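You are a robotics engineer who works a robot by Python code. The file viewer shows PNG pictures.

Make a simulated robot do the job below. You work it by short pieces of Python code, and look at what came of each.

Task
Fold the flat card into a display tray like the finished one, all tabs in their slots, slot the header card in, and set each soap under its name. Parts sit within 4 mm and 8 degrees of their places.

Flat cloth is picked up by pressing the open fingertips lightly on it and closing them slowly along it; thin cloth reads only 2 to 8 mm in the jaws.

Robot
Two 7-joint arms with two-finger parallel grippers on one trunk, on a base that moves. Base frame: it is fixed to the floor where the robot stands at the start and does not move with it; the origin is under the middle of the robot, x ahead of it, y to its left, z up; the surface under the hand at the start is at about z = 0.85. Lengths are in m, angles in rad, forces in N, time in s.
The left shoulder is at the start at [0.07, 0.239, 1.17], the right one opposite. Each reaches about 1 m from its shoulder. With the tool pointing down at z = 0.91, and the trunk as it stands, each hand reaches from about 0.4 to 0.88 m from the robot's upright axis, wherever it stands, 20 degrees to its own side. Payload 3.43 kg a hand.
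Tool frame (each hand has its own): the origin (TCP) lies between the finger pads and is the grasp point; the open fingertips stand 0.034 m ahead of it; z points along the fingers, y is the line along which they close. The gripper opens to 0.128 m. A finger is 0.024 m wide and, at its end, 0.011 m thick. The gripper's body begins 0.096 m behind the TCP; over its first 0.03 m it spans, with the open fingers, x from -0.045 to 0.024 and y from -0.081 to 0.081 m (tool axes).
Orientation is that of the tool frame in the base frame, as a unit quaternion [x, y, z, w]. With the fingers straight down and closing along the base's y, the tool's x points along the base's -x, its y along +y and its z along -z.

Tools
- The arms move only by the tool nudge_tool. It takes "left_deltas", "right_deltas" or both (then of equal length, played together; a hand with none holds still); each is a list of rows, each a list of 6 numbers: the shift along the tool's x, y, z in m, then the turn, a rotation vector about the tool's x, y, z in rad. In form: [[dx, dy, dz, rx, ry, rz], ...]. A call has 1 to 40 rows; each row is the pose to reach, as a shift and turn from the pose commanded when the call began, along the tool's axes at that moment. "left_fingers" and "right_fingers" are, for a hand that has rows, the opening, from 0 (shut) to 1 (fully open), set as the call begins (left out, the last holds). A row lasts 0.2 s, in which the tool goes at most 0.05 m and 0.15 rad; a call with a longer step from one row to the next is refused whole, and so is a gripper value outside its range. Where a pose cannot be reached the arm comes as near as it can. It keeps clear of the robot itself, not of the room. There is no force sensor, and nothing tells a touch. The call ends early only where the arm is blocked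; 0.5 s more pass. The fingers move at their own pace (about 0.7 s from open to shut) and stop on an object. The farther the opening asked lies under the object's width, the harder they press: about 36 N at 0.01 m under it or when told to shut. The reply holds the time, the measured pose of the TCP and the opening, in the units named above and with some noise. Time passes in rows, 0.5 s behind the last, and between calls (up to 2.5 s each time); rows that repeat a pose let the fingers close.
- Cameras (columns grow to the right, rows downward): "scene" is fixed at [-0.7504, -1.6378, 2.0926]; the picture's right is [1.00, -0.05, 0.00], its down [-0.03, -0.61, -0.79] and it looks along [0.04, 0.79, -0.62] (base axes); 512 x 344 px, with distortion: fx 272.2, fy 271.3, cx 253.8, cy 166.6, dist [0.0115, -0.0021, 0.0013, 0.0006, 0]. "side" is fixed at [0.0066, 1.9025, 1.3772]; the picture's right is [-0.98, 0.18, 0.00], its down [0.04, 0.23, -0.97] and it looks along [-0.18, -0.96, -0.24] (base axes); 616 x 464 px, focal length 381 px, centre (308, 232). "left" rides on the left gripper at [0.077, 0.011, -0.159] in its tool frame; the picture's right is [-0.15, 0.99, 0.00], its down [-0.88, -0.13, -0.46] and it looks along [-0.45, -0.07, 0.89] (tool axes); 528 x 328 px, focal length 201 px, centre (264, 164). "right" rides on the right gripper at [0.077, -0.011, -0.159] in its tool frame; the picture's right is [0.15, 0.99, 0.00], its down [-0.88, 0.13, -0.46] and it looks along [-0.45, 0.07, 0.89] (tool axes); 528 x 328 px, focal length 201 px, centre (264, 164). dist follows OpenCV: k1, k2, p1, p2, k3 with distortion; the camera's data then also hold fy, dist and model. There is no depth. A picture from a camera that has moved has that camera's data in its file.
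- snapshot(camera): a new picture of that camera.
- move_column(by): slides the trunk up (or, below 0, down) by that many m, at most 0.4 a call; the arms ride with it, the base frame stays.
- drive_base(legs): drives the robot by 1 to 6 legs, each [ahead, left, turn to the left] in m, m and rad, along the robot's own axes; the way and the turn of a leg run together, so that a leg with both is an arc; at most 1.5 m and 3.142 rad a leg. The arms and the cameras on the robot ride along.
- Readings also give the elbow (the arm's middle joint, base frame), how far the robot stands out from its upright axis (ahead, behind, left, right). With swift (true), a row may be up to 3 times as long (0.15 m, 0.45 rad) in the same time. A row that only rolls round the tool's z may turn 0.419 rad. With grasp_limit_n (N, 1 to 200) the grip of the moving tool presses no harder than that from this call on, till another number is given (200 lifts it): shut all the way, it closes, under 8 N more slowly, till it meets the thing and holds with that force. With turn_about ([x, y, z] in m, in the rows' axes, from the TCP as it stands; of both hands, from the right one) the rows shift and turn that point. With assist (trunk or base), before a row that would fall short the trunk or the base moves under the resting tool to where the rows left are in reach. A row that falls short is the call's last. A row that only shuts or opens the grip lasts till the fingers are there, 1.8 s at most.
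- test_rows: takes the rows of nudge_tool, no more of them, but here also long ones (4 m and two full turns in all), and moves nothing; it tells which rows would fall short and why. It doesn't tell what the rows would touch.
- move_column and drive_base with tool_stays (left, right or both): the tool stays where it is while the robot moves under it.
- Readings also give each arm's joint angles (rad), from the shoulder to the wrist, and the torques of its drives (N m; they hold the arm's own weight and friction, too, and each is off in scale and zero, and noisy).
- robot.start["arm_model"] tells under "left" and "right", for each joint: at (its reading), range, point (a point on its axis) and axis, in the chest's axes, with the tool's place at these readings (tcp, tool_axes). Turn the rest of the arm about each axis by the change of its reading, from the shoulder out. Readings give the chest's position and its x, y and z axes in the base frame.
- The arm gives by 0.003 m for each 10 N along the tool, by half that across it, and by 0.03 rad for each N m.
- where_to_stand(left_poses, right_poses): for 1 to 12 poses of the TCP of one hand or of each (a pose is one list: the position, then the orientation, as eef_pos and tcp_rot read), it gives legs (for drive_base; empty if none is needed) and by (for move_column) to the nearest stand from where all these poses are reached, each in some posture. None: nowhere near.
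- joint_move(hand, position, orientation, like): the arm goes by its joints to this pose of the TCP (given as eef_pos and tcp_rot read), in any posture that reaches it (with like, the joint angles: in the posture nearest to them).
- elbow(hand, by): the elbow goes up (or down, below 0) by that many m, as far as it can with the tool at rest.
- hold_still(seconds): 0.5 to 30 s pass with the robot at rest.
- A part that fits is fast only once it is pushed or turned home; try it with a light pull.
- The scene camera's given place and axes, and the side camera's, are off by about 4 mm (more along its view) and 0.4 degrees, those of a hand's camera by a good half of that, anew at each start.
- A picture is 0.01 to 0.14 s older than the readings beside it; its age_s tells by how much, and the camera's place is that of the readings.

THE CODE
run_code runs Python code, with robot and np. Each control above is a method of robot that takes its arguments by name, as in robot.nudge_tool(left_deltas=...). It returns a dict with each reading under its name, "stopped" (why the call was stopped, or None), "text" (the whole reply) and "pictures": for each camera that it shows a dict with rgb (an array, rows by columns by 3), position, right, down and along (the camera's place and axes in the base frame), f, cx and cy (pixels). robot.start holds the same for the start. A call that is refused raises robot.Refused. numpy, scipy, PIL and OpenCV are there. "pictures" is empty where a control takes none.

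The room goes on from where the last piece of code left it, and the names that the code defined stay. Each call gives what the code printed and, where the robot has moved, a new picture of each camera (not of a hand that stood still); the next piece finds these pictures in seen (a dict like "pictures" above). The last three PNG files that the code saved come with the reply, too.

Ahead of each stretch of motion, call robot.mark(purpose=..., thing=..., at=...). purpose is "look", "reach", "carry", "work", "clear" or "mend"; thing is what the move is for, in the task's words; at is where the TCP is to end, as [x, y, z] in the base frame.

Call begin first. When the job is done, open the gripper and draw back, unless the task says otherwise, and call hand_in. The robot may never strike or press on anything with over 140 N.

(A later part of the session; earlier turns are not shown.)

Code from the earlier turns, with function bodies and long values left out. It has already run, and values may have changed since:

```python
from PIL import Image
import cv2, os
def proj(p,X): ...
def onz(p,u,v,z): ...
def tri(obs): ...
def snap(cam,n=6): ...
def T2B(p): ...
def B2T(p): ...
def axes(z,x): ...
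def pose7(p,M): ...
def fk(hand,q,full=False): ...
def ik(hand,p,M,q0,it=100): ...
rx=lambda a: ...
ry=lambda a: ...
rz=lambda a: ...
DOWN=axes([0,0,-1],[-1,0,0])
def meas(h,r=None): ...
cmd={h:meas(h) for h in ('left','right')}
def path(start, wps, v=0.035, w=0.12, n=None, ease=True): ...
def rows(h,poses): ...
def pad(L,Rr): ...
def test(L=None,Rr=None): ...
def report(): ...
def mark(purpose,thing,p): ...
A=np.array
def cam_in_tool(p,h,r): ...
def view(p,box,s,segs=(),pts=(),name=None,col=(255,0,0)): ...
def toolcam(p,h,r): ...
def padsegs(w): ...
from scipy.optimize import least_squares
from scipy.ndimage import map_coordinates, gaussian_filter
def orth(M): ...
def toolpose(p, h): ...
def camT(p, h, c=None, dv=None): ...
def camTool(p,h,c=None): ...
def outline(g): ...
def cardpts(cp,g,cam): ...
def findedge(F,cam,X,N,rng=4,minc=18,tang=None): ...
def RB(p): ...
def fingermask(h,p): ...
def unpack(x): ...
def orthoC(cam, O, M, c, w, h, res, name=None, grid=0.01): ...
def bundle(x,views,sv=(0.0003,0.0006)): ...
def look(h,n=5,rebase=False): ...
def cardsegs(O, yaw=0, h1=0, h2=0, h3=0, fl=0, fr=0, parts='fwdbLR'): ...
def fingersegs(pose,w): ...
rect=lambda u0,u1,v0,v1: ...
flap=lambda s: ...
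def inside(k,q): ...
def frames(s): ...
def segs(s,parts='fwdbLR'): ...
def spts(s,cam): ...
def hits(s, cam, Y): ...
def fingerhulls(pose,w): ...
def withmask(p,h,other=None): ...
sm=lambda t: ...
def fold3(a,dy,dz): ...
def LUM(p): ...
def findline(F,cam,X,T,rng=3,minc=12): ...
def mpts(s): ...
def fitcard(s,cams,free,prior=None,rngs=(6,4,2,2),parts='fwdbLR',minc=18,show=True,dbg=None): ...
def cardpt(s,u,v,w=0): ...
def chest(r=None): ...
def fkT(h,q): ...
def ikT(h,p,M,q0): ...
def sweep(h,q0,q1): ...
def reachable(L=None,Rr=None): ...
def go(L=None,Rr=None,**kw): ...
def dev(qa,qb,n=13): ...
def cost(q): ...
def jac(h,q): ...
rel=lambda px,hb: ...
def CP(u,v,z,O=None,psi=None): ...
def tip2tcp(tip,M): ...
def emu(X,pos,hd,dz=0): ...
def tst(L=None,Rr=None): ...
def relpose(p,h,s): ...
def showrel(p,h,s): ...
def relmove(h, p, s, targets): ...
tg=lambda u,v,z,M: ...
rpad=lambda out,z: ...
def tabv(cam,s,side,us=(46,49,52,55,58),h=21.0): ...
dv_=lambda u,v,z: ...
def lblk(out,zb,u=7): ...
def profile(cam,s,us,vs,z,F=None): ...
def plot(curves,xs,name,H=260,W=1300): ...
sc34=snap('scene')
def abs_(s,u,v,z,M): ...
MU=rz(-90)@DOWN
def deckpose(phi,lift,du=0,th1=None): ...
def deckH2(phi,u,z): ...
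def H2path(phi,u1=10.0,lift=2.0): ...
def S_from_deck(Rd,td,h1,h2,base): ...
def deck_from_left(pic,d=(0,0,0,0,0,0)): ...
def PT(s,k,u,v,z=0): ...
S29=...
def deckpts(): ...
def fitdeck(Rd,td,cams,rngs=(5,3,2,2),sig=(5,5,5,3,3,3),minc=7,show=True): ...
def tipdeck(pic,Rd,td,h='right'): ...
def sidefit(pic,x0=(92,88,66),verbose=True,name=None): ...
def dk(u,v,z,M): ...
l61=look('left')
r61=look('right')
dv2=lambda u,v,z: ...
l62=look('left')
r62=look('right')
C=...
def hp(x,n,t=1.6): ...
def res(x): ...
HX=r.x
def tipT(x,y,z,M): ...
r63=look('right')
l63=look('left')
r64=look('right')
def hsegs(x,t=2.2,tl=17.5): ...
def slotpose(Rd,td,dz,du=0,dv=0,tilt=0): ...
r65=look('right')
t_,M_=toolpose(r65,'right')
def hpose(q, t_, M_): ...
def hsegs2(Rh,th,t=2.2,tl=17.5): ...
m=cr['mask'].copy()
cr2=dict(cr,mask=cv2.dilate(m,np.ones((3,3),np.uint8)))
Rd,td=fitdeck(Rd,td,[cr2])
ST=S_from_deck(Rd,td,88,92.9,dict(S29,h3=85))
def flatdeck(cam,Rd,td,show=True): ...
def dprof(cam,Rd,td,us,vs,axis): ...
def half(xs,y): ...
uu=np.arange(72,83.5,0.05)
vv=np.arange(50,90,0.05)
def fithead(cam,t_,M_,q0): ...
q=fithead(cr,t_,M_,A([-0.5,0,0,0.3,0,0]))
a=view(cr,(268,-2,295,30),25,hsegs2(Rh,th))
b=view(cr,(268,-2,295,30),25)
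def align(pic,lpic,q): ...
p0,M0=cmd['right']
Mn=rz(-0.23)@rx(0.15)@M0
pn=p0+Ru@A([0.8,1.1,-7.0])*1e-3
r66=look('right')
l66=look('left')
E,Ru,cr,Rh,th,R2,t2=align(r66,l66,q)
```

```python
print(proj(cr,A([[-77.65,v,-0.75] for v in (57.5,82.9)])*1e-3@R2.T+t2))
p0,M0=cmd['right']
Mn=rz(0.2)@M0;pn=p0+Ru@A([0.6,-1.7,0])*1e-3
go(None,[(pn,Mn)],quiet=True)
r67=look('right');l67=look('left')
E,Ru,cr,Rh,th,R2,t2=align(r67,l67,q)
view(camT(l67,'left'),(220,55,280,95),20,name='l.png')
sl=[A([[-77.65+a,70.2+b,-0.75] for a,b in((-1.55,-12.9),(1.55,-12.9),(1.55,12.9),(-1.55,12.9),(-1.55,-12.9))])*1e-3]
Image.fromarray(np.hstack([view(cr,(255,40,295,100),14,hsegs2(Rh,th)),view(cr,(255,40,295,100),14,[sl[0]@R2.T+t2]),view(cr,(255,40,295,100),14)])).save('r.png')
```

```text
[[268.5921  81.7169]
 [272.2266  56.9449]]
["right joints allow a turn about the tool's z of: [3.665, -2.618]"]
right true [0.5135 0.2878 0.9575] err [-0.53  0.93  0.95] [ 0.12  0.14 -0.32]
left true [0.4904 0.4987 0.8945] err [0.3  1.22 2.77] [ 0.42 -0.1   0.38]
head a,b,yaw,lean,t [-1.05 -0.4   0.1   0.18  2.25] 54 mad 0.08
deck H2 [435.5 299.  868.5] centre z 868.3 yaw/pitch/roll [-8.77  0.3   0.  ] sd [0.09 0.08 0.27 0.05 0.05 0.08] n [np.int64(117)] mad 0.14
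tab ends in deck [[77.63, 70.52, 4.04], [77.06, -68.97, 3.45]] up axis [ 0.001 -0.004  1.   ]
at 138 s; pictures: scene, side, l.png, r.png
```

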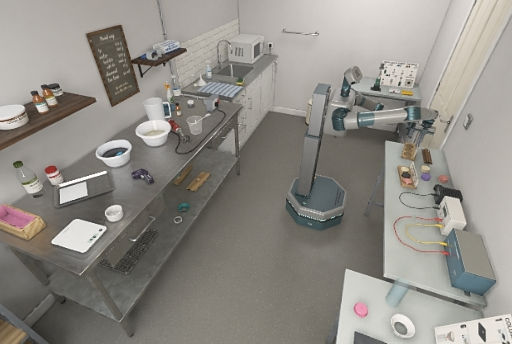

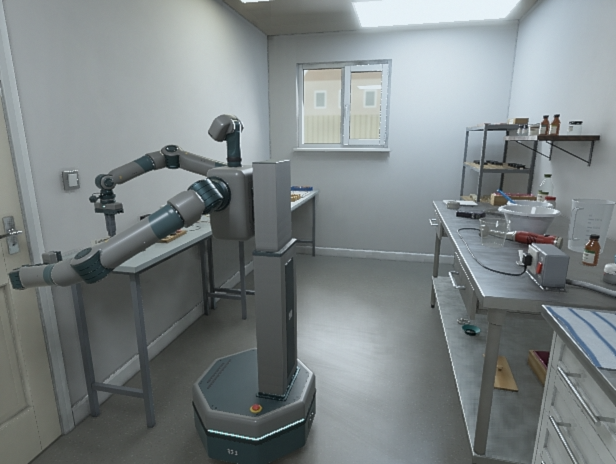

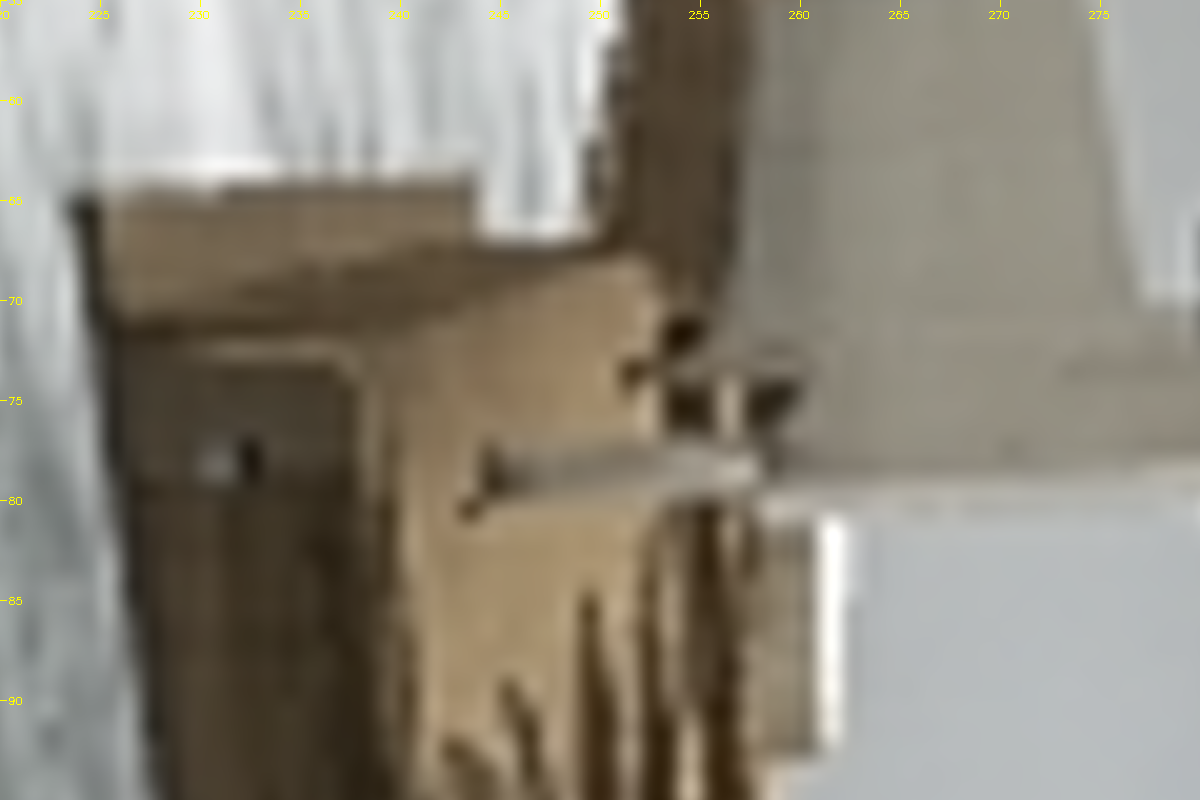

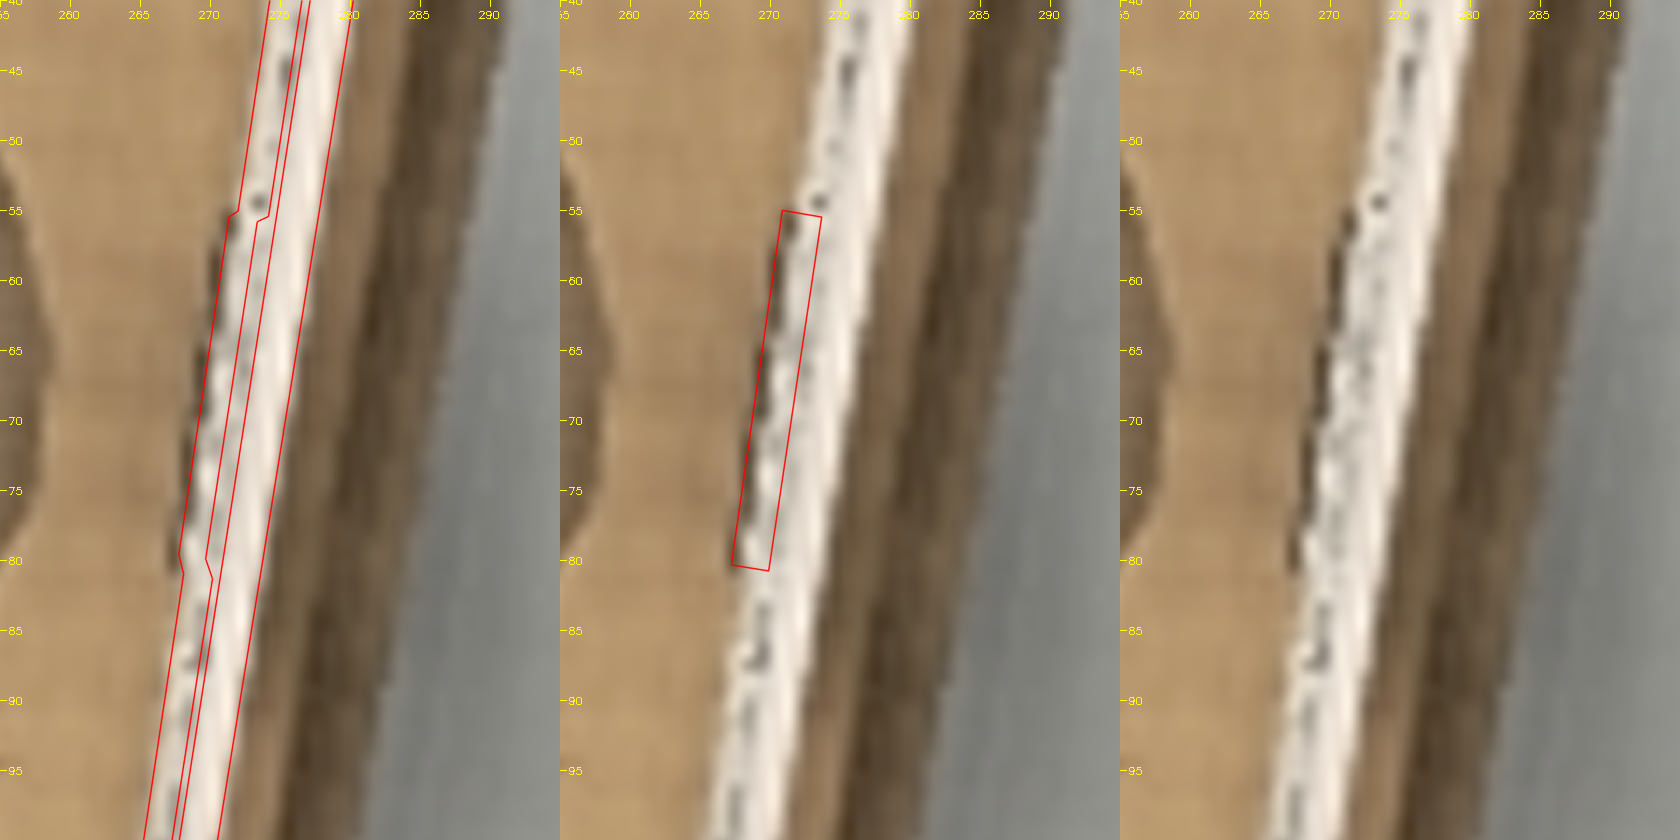

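```python
p0,M0=cmd['right']
Mn=rz(0.3)@M0;pn=p0+Ru@A([0.25,-0.4,0])*1e-3
mark('work','header card',pn+A([0,0,-0.021]))
go(None,[(pn+A([0,0,-z]),Mn) for z in (0.0005,0.003,0.006)],quiet=False)
r68=look('right');l68=look('left')
E,Ru,cr,Rh,th,R2,t2=align(r68,l68,q)
view(camT(l68,'left'),(220,55,280,95),20,name='l.png')
Image.fromarray(np.hstack([view(cr,(255,40,295,100),14,hsegs2(Rh,th)),view(cr,(255,40,295,100),14,[sl[0]@R2.T+t2]),view(cr,(255,40,295,100),14)])).save('r.png')
```

```text
["right joints allow a turn about the tool's z of: [3.665, -2.618]"]
left p [0.4896 0.4974 0.8929] err mm [-0.6 -0.1  1.1] rot err deg [ 0.42 -0.02  0.34] w 0.0072
    q [0.892, 0.78, -1.009, 1.018, 2.707, -1.562, 3.019] tq [27.2, 7.98, 6.39, 5.35, 0.72, 0.05, -0.62] elbow [0.1909 0.75   0.9794]
right p [0.5134 0.2859 0.9496] err mm [-0.8 -0.5 -1. ] rot err deg [ 0.06  0.27 -0.04] w 0.0006
    q [1.895, 0.01, -2.079, 1.279, -1.084, 1.213, -0.337] tq [30.52, 4.87, 7.23, -4.09, -0.09, -0.52, -0.06] elbow [0.3325 0.0122 1.292 ]
right true [0.5131 0.2876 0.9499] err [-1.04  1.24 -0.67] [-0.02  0.23 -0.03]
left true [0.4904 0.4987 0.8945] err [0.29 1.23 2.78] [ 0.41 -0.1   0.38]
head a,b,yaw,lean,t [-1.   -0.4   0.12  0.18  2.25] 52 mad 0.1
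deck H2 [435.8 300.  866.7] centre z 866.5 yaw/pitch/roll [-8.62  0.3   0.  ] sd [0.09 0.08 0.26 0.05 0.05 0.08] n [np.int64(117)] mad 0.14
tab ends in deck [[76.64, 68.91, -1.99], [77.18, -70.59, -2.22]] up axis [ 0.002 -0.002  1.   ]
at 139 s; pictures: scene, right, side, l.png, r.png
```

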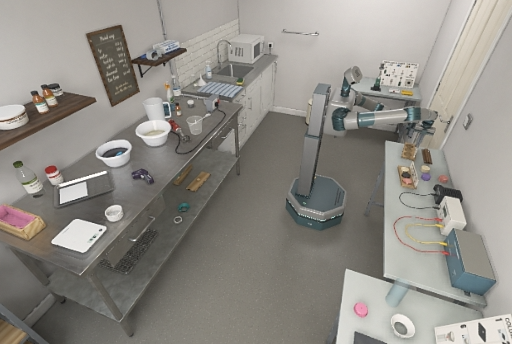

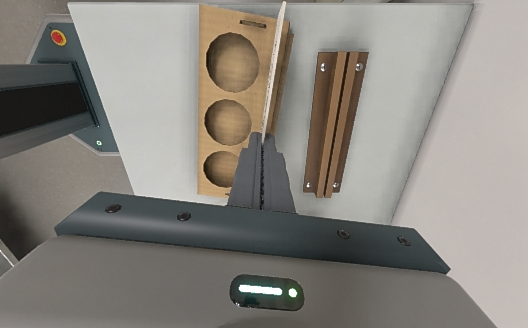

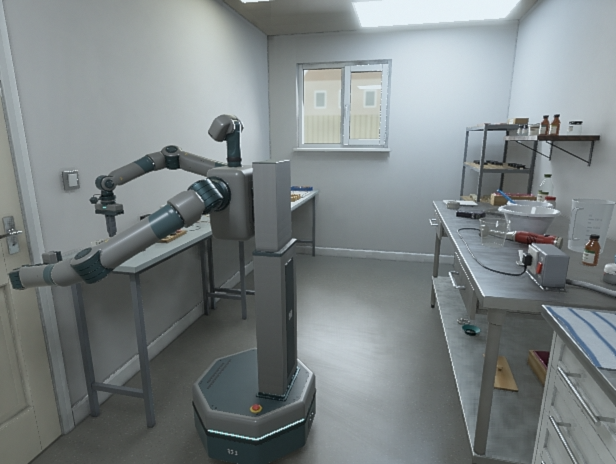

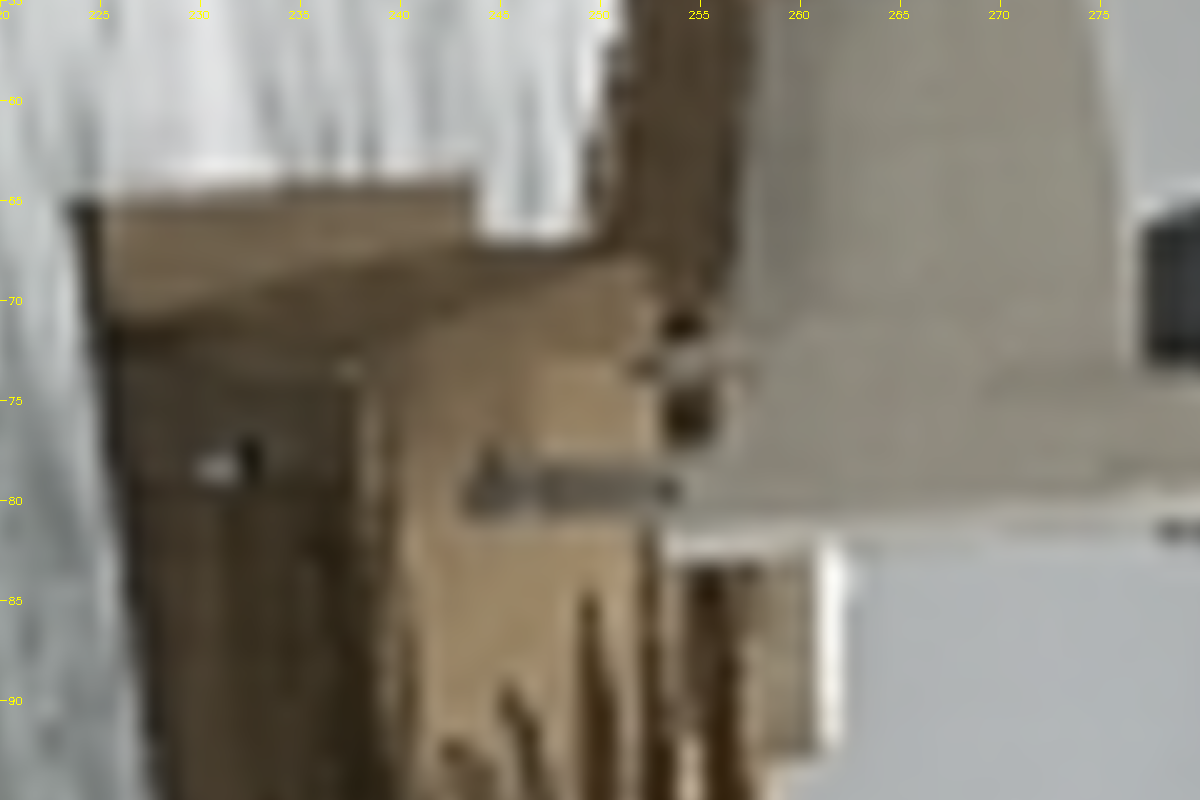

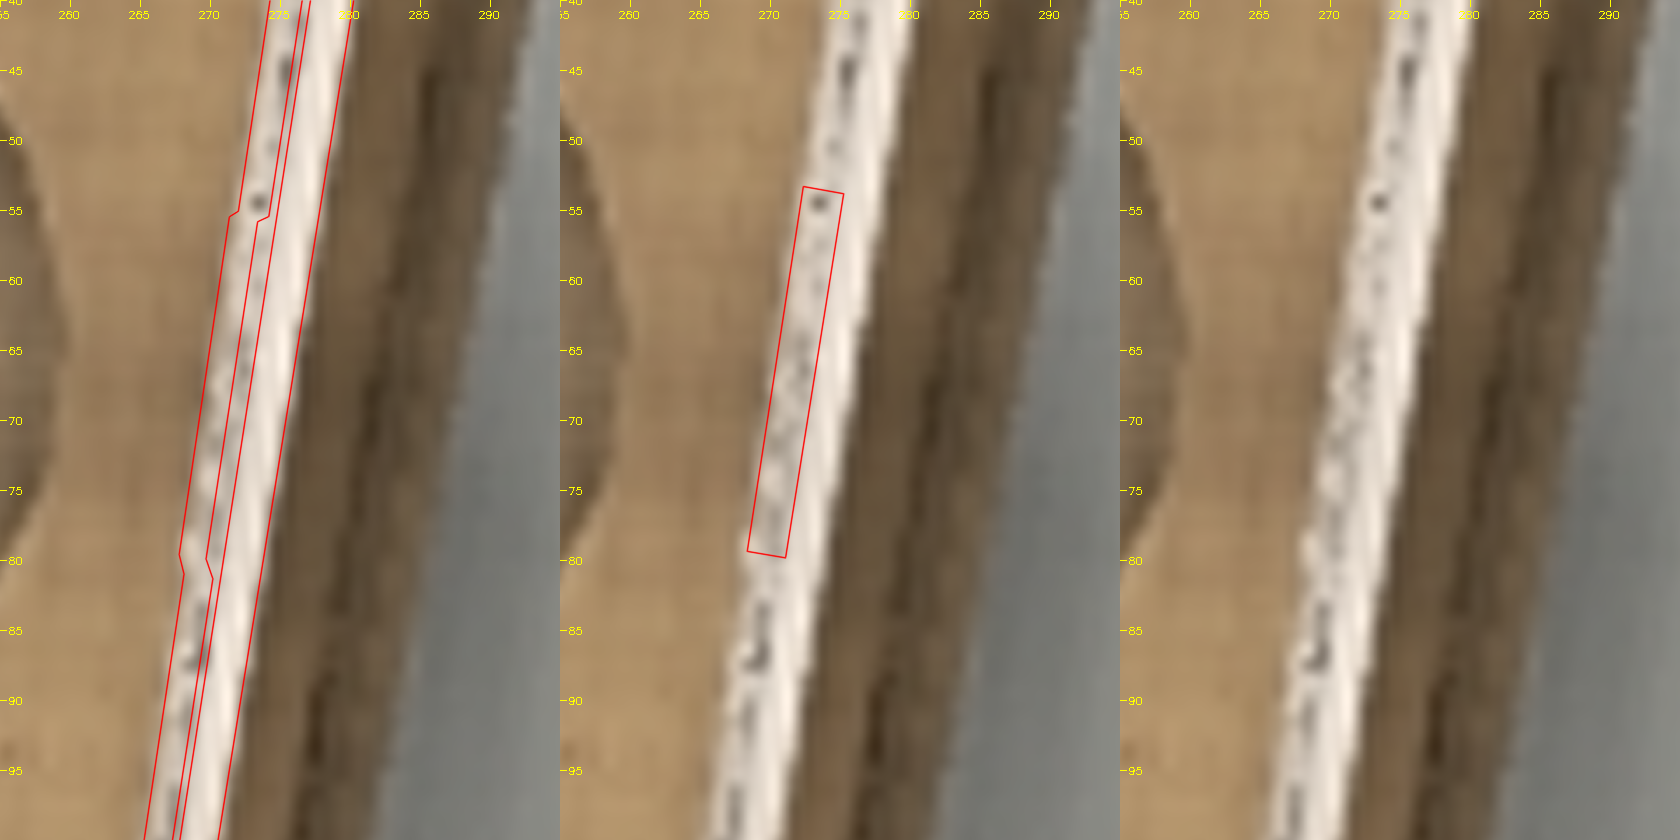

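```python
p0,M0=cmd['right']
piv=p0+M0[:,2]*0.075
Mn=rz(-0.1)@Ru@ry(-0.8)@Ru.T@M0;pn=piv-Mn[:,2]*0.075+Ru@A([1.6,0.9,0])*1e-3
go(None,[(pn+A([0,0,-z]),Mn) for z in (0.002,0.007,0.012,0.016,0.019)],quiet=False)
r69=look('right');l69=look('left')
E,Ru,cr,Rh,th,R2,t2=align(r69,l69,q)
view(camT(l69,'left'),(215,55,275,95),20,name='l.png')
Image.fromarray(np.hstack([view(cr,(255,0,300,100),10,hsegs2(Rh,th)),view(cr,(255,0,300,100),10)])).save('r.png')
```

```text
["right joints allow a turn about the tool's z of: [3.491, -2.618]"]
left p [0.4889 0.4971 0.8933] err mm [-1.2 -0.3  1.5] rot err deg [ 0.42 -0.02  0.34] w 0.0072
    q [0.892, 0.778, -1.009, 1.014, 2.707, -1.564, 3.018] tq [28.55, 7.5, 6.47, 5.95, 0.76, -0.09, -0.62] elbow [0.1933 0.75   0.9827]
right p [0.5148 0.2865 0.9357] err mm [-0.  -0.8  4.1] rot err deg [-0.24 -0.06 -0.09] w 0.0006
    q [1.88, 0.003, -2.094, 1.285, -1.114, 1.183, -0.319] tq [25.13, 2.62, 5.36, -3.68, -0.03, -0.75, -0.19] elbow [0.3332 0.0151 1.2862]
right true [0.5151 0.2882 0.9356] err [0.27 1.01 4.02] [-0.09 -0.09 -0.05]
left true [0.4905 0.4978 0.8943] err [0.35 0.32 2.55] [ 0.52 -0.14  0.36]
head a,b,yaw,lean,t [-0.96 -0.4   0.15  0.2   2.25] 53 mad 0.09
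deck H2 [438.3 298.8 866.6] centre z 866.3 yaw/pitch/roll [-8.32  0.3   0.01] sd [0.09 0.08 0.25 0.05 0.05 0.08] n [np.int64(115)] mad 0.17
tab ends in deck [[78.07, 70.12, -16.19], [77.66, -69.37, -16.33]] up axis [-0.017 -0.001  1.   ]
at 141 s; pictures: scene, right, side, l.png, r.png
```

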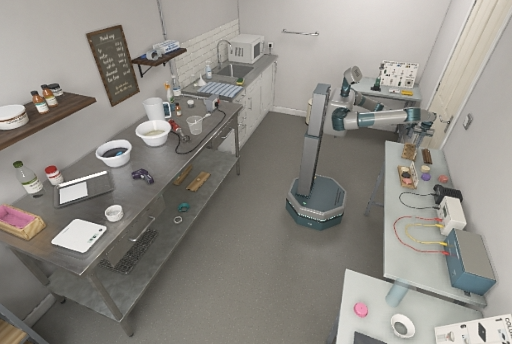

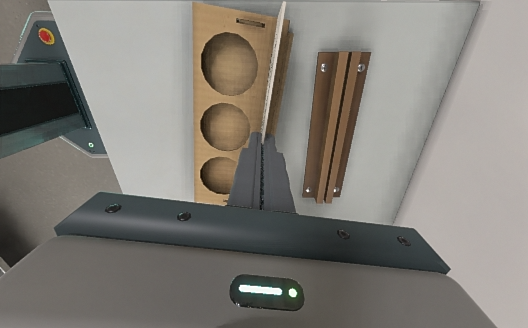

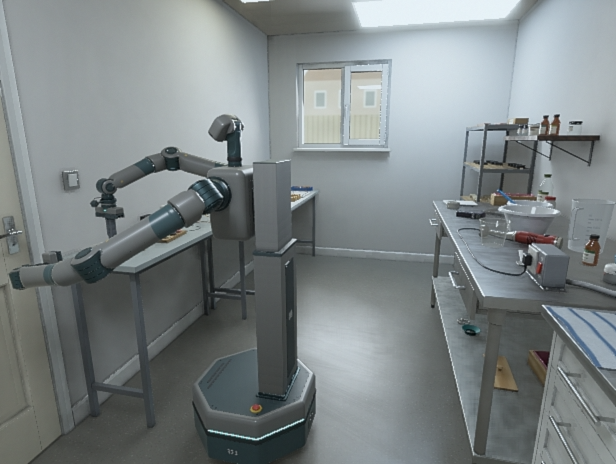

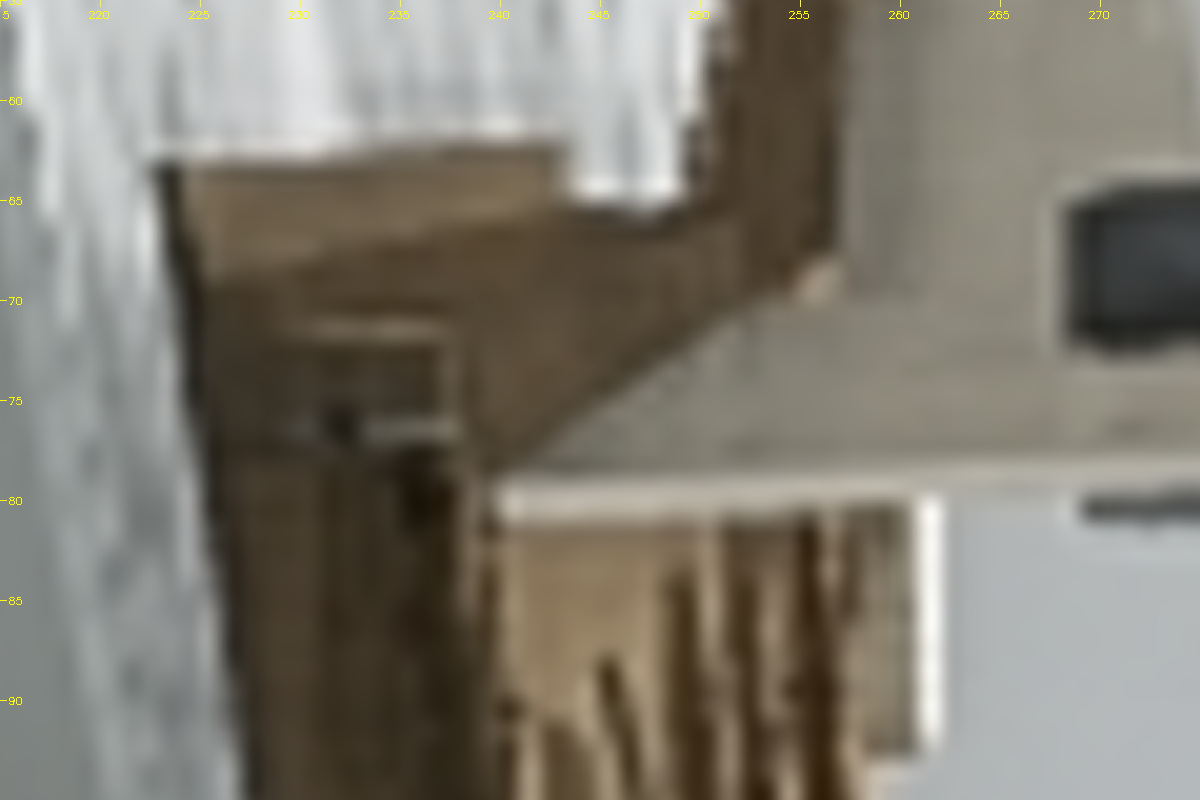

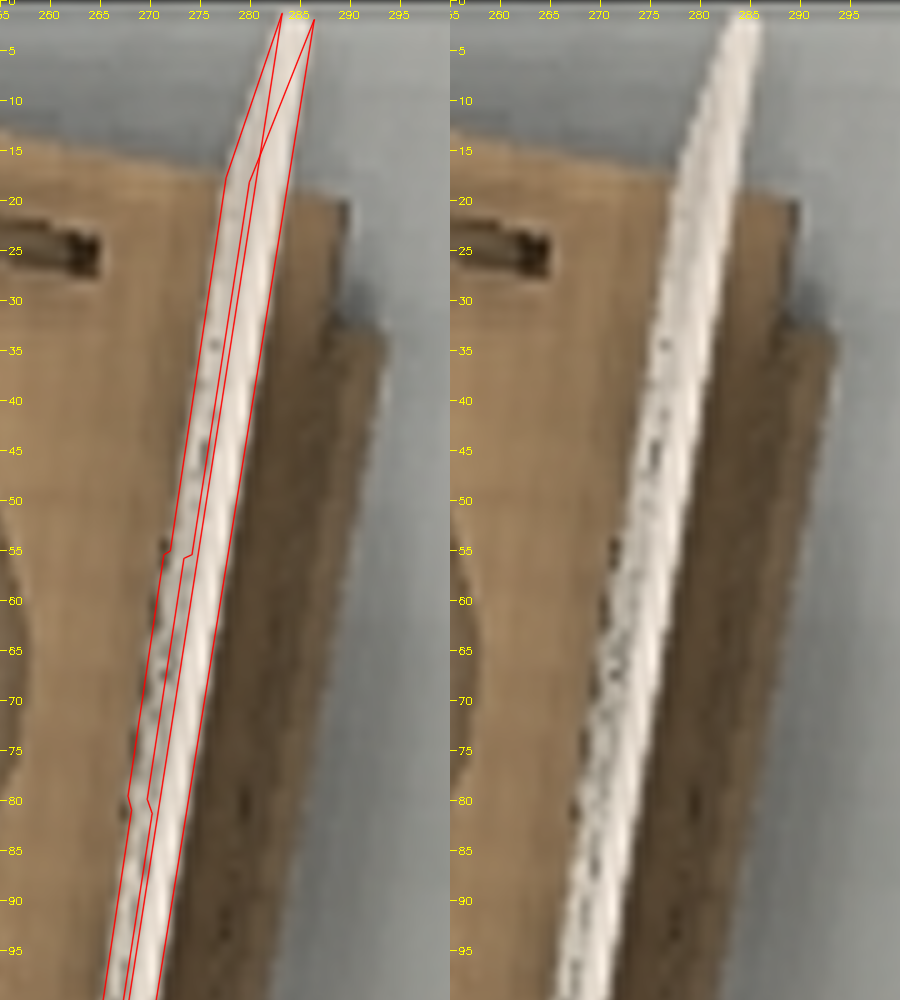

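```python
p0,M0=cmd['right']
go(None,[(p0+A([0,0,-0.0035]),M0)],quiet=False)
r70=look('right');l70=look('left')
E,Ru,cr,Rh,th,R2,t2=align(r70,l70,q)
Image.fromarray(np.hstack([view(camT(p,'left'),(222,66,252,92),20) for p in (l68,l69,l70)])).save('l.png')
```

```text
["right joints allow a turn about the tool's z of: [3.491, -2.618]"]
left p [0.4892 0.497  0.8935] err mm [-0.9 -0.5  1.7] rot err deg [ 0.42 -0.02  0.34] w 0.0072
    q [0.892, 0.778, -1.009, 1.012, 2.705, -1.564, 3.018] tq [27.96, 7.65, 6.34, 5.69, 0.73, -0.06, -0.66] elbow [0.1948 0.7526 0.9809]
right p [0.5148 0.2865 0.9357] err mm [-0.  -0.8  7.6] rot err deg [-0.24 -0.06 -0.09] w 0.0006
    q [1.878, 0.002, -2.093, 1.281, -1.114, 1.185, -0.319] tq [22.25, 1.35, 4.91, -3.16, 0.0, -1.28, -0.03] elbow [0.3363 0.0162 1.2839]
right true [0.5151 0.2882 0.9356] err [0.26 1.   7.52] [-0.09 -0.09 -0.06]
left true [0.4905 0.4976 0.8947] err [0.33 0.1  2.92] [ 0.53 -0.14  0.36]
head a,b,yaw,lean,t [-0.95 -0.4   0.18  0.22  2.25] 51 mad 0.07
deck H2 [438.3 298.8 866.6] centre z 866.4 yaw/pitch/roll [-8.32  0.3   0.01] sd [0.09 0.08 0.25 0.05 0.05 0.08] n [np.int64(115)] mad 0.16
tab ends in deck [[78.07, 70.11, -16.22], [77.72, -69.39, -16.35]] up axis [-0.017 -0.001  1.   ]
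at 141 s; pictures: scene, side, l.png
```

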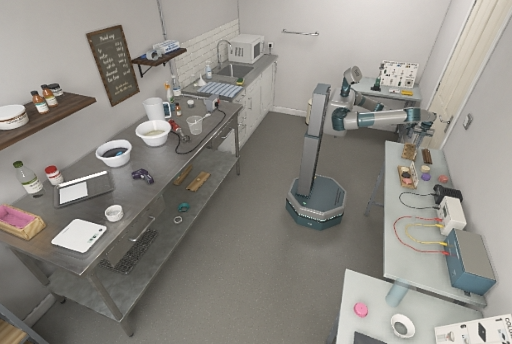

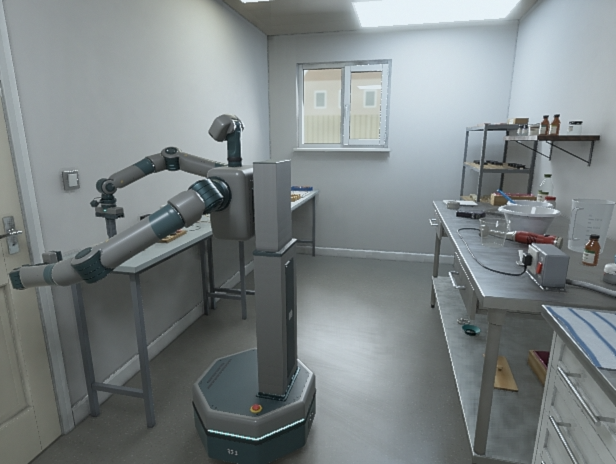

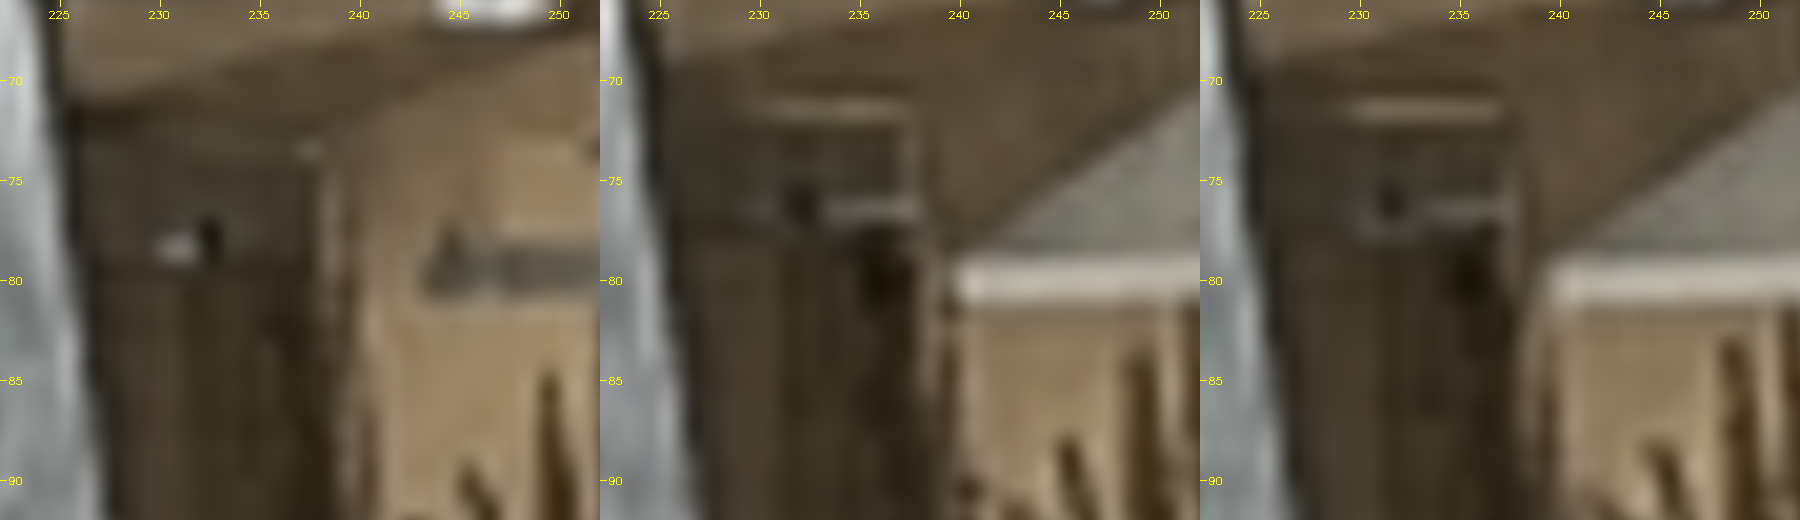

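```python
p0,M0=cmd['right'];MS=rz(-43.3)@DOWN
P1=[(p0+A([0,0,z]),M0) for z in (0.004,0.016,0.034,0.048)]
mark('clear','header card',P1[-1][0])
go(None,P1,rf=0.13,quiet=True)
r71=look('right');l71=look('left')
hv=tipT(568,86,915,MS)
P2=path(cmd['right'],[tipT(530,240,955,rz(-85)@DOWN),tipT(560,130,945,rz(-52)@DOWN),hv],v=0.035)
print(len(P2),tst(None,P2))
mark('reach','cream oat soap',tipT(570,83,868,MS)[0])
go(None,P2,rf=0.62,quiet=True)
r72=look('right');l72=look('left')
view(camT(r71,'right'),(150,0,400,220),4,name='r0.png')
view(camT(r72,'right'),(0,0,528,240),3,name='r.png')
view(camT(l72,'left'),(210,45,320,150),10,name='l.png')
```

```text
["right joints allow a turn about the tool's z of: [3.665, -2.618]"]
right true [0.5121 0.2887 0.9756] err [-2.76  1.44 -0.44] [-0.2  -0.01 -0.03]
left true [0.4913 0.4988 0.8945] err [1.18 1.38 2.73] [ 0.3  -0.08  0.31]
10 ok
["right joints allow a turn about the tool's z of: [4.712, -1.396]"]
right true [0.5681 0.0883 0.9495] err [0.11 2.31 0.55] [-0.19  0.1   0.13]
left true [0.4911 0.499  0.8944] err [1.02 1.51 2.61] [ 0.3  -0.08  0.31]
at 145 s; pictures: scene, right, side, r0.png, r.png, l.png
```

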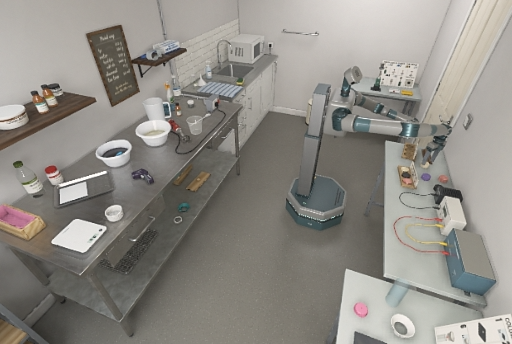

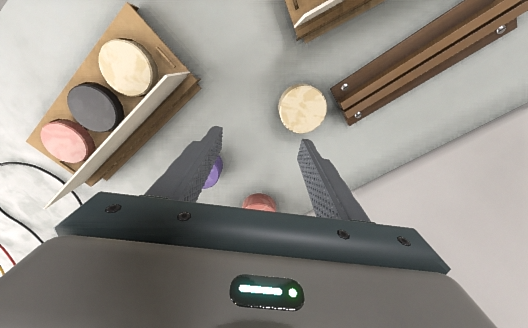

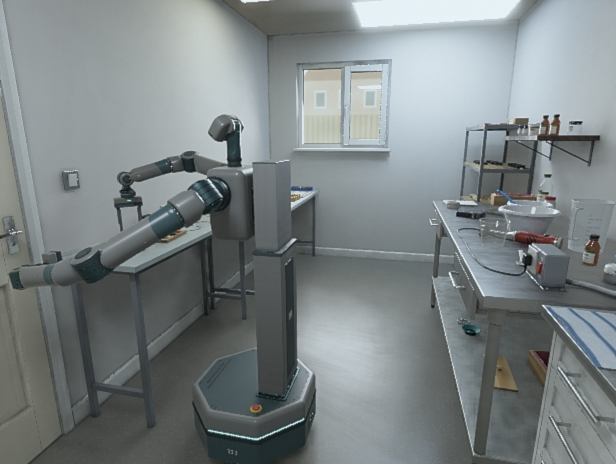

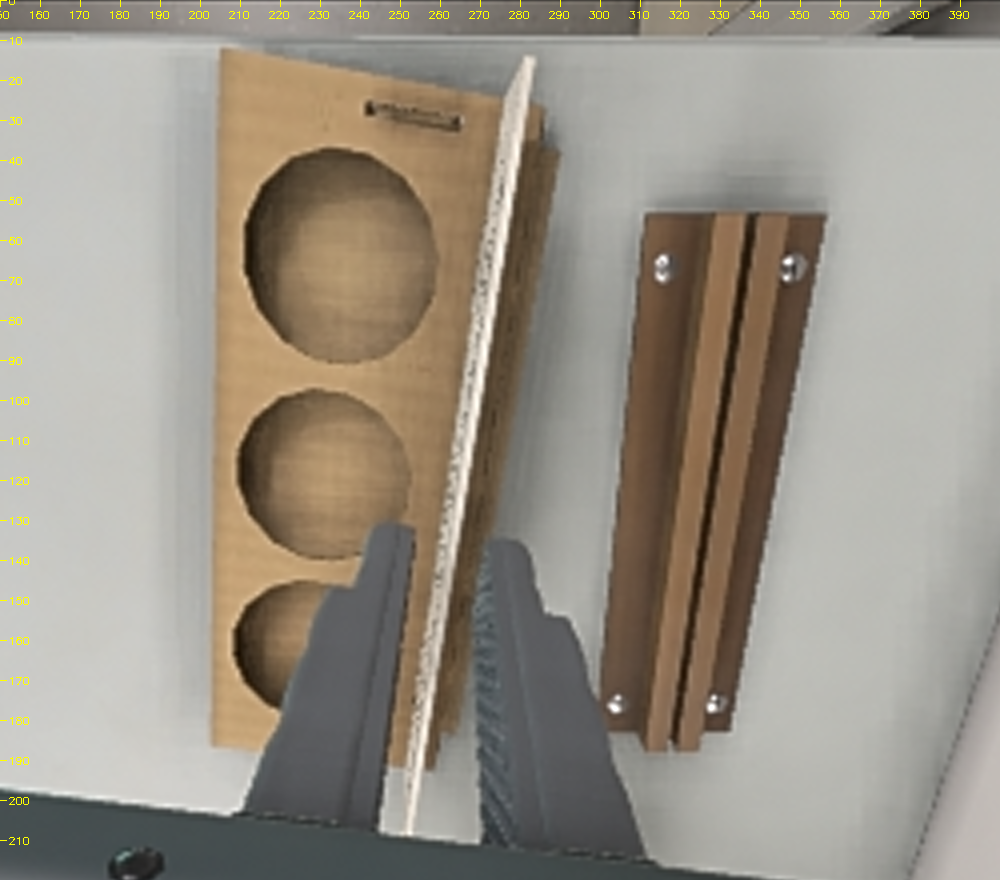

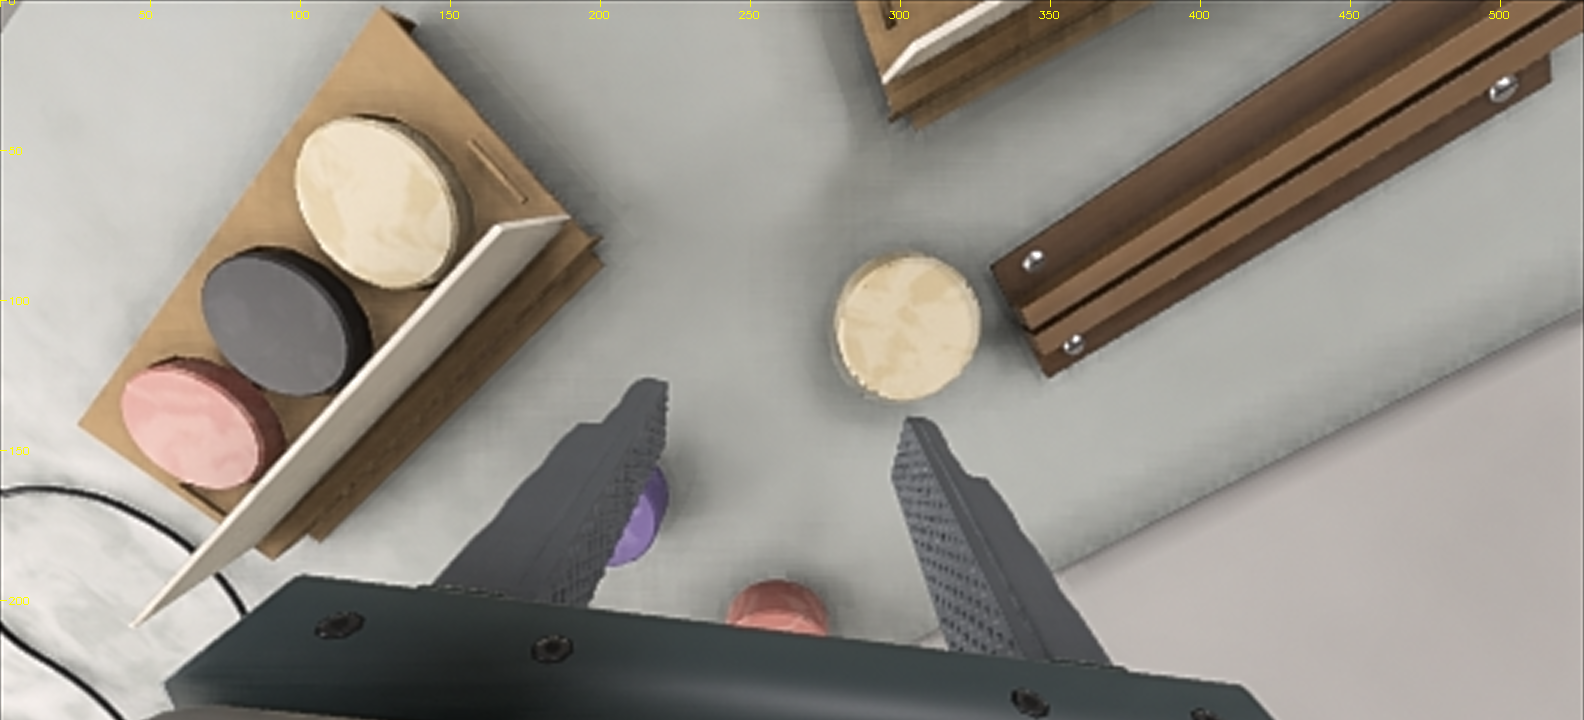

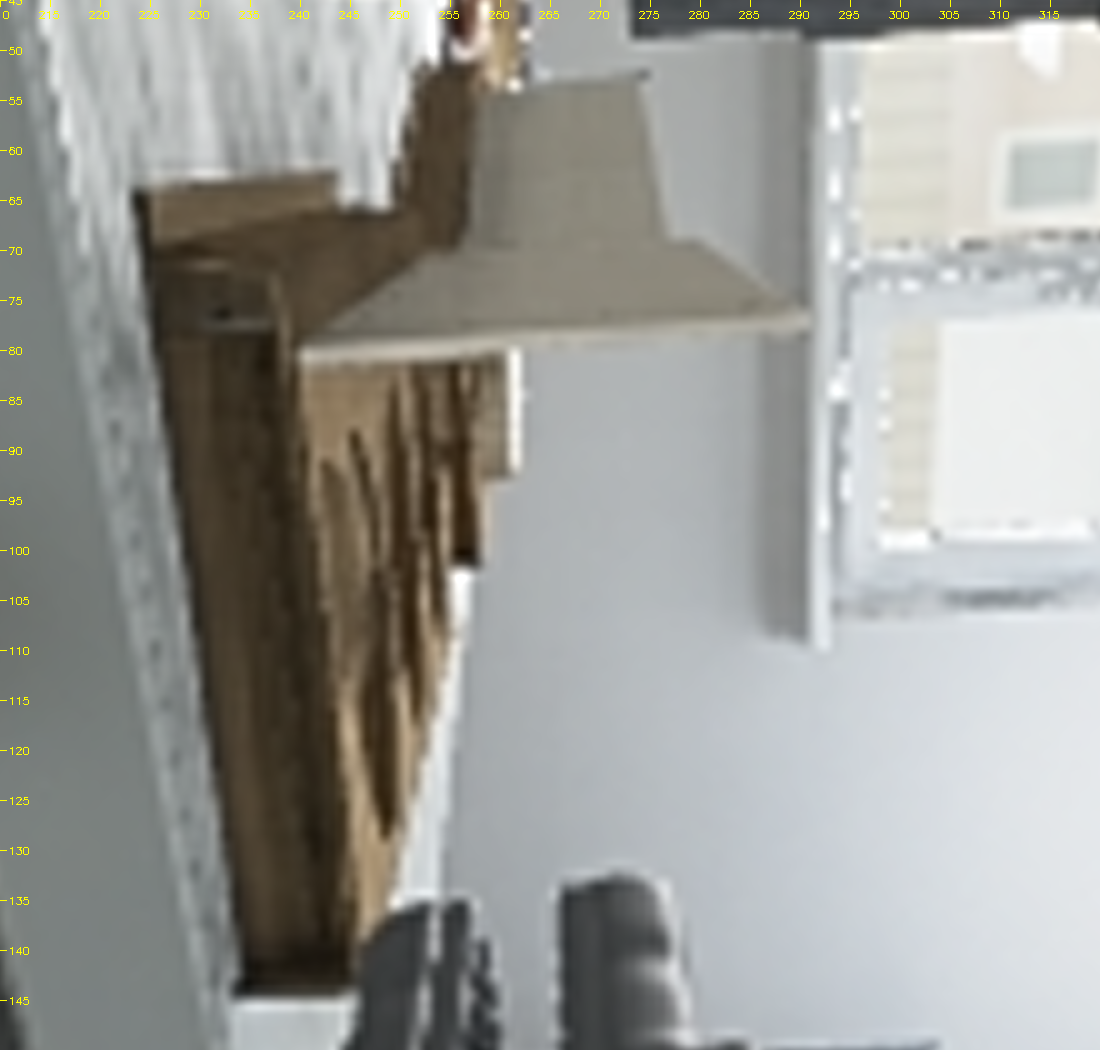

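```python
C['r72']=camT(r72,'right')
for k in ('r43','r46','r47'): C[k]=camT(globals()[k],'right')
def cylsegs(x,y,r,h,z0=850):
    a=np.radians(np.arange(0,361,10));return [np.c_[x+r*np.cos(a),y+r*np.sin(a),0*a+z]*1e-3 for z in (z0,z0+h)]
print(onz(C['r72'],302.5,109,0.875)*1e3)
X,e=tri([(C['r72'],302.5,109),(C['l40'],195,136.7),(C['l41'],191.5,119.2)]);print(X*1e3,e)
cx,cy,cz=X*1e3
crops=[('r72',(270,75,335,140)),('r38',(325,180,390,245)),('r37',(335,145,400,210)),('l40',(175,120,215,160)),('l41',(172,103,212,143))]
def sheet(crops,sg,name):
    rows_=[]
    for ov in (sg,()):
        ims=[]
        for k,b in crops:
            sc=340/(b[2]-b[0]);im=view(C[k],b,sc,ov);o=np.full((345,345,3),255,np.uint8);o[:im.shape[0],:im.shape[1]]=im[:345,:345];ims.append(o)
        rows_.append(np.hstack(ims))
    Image.fromarray(np.vstack(rows_)).save(name)
sheet(crops,cylsegs(cx,cy,26,cz-850),'h.png')
```

```text
[572.2681 141.3505 875.    ]
[558.3107 139.029  891.9272] [array([-5.7819, -6.4157]), array([-3.8798,  0.1629]), array([-0.2939,  0.0772])]
at 145 s; pictures: h.png
```

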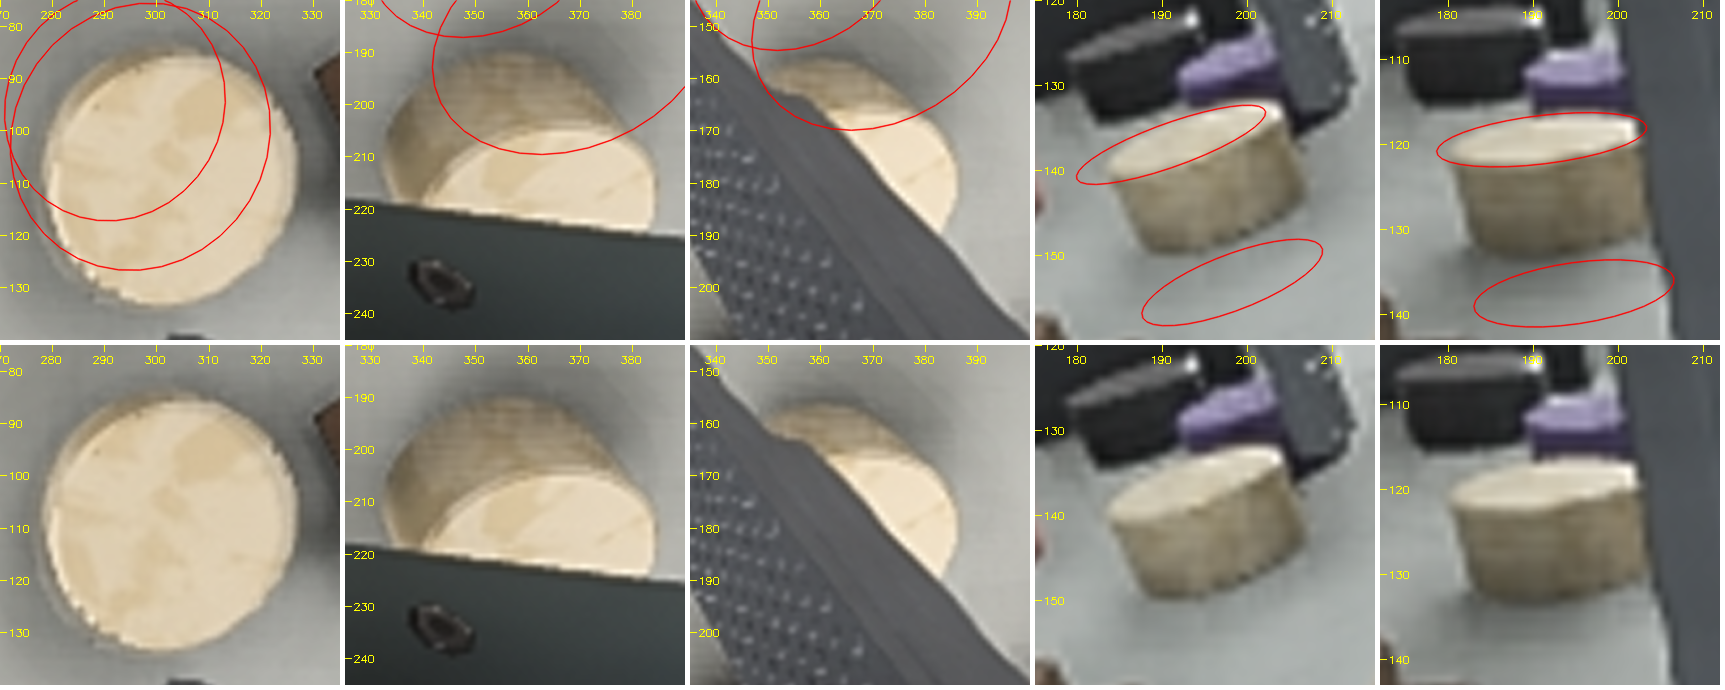

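```python
X,e=tri([(C['r38'],362,221),(C['r37'],369,183),(C['l40'],194.3,136.7),(C['l41'],191.5,119.2)]);print(X*1e3,e)
Image.fromarray(np.hstack([view(camT(p,'left'),(205,0,285,70),6) for p in (l62,l70,l71,l72)])).save('l.png')
print(onz(C['r72'],330.5,89,0.855)*1e3,onz(C['r72'],349.5,126,0.855)*1e3,onz(C['r38'],377,133,0.855)*1e3)
Image.fromarray(np.hstack([cv2.resize(q[110:230,370:480],None,fx=6,fy=6,interpolation=cv2.INTER_CUBIC) for q in (sc34['rgb'],snap('scene')['rgb'])])).save('s.png')
```

```text
[568.7133  87.1747 879.6871] [array([ 0.1389, -0.9808]), array([-3.8677,  0.2355]), array([-1.5287, -0.2755]), array([-0.187, -0.101])]
[576.1205 181.1657 855.    ] [631.1579 181.5672 855.    ] [574.3473 184.0888 855.    ]
at 145 s; pictures: l.png, s.png
```

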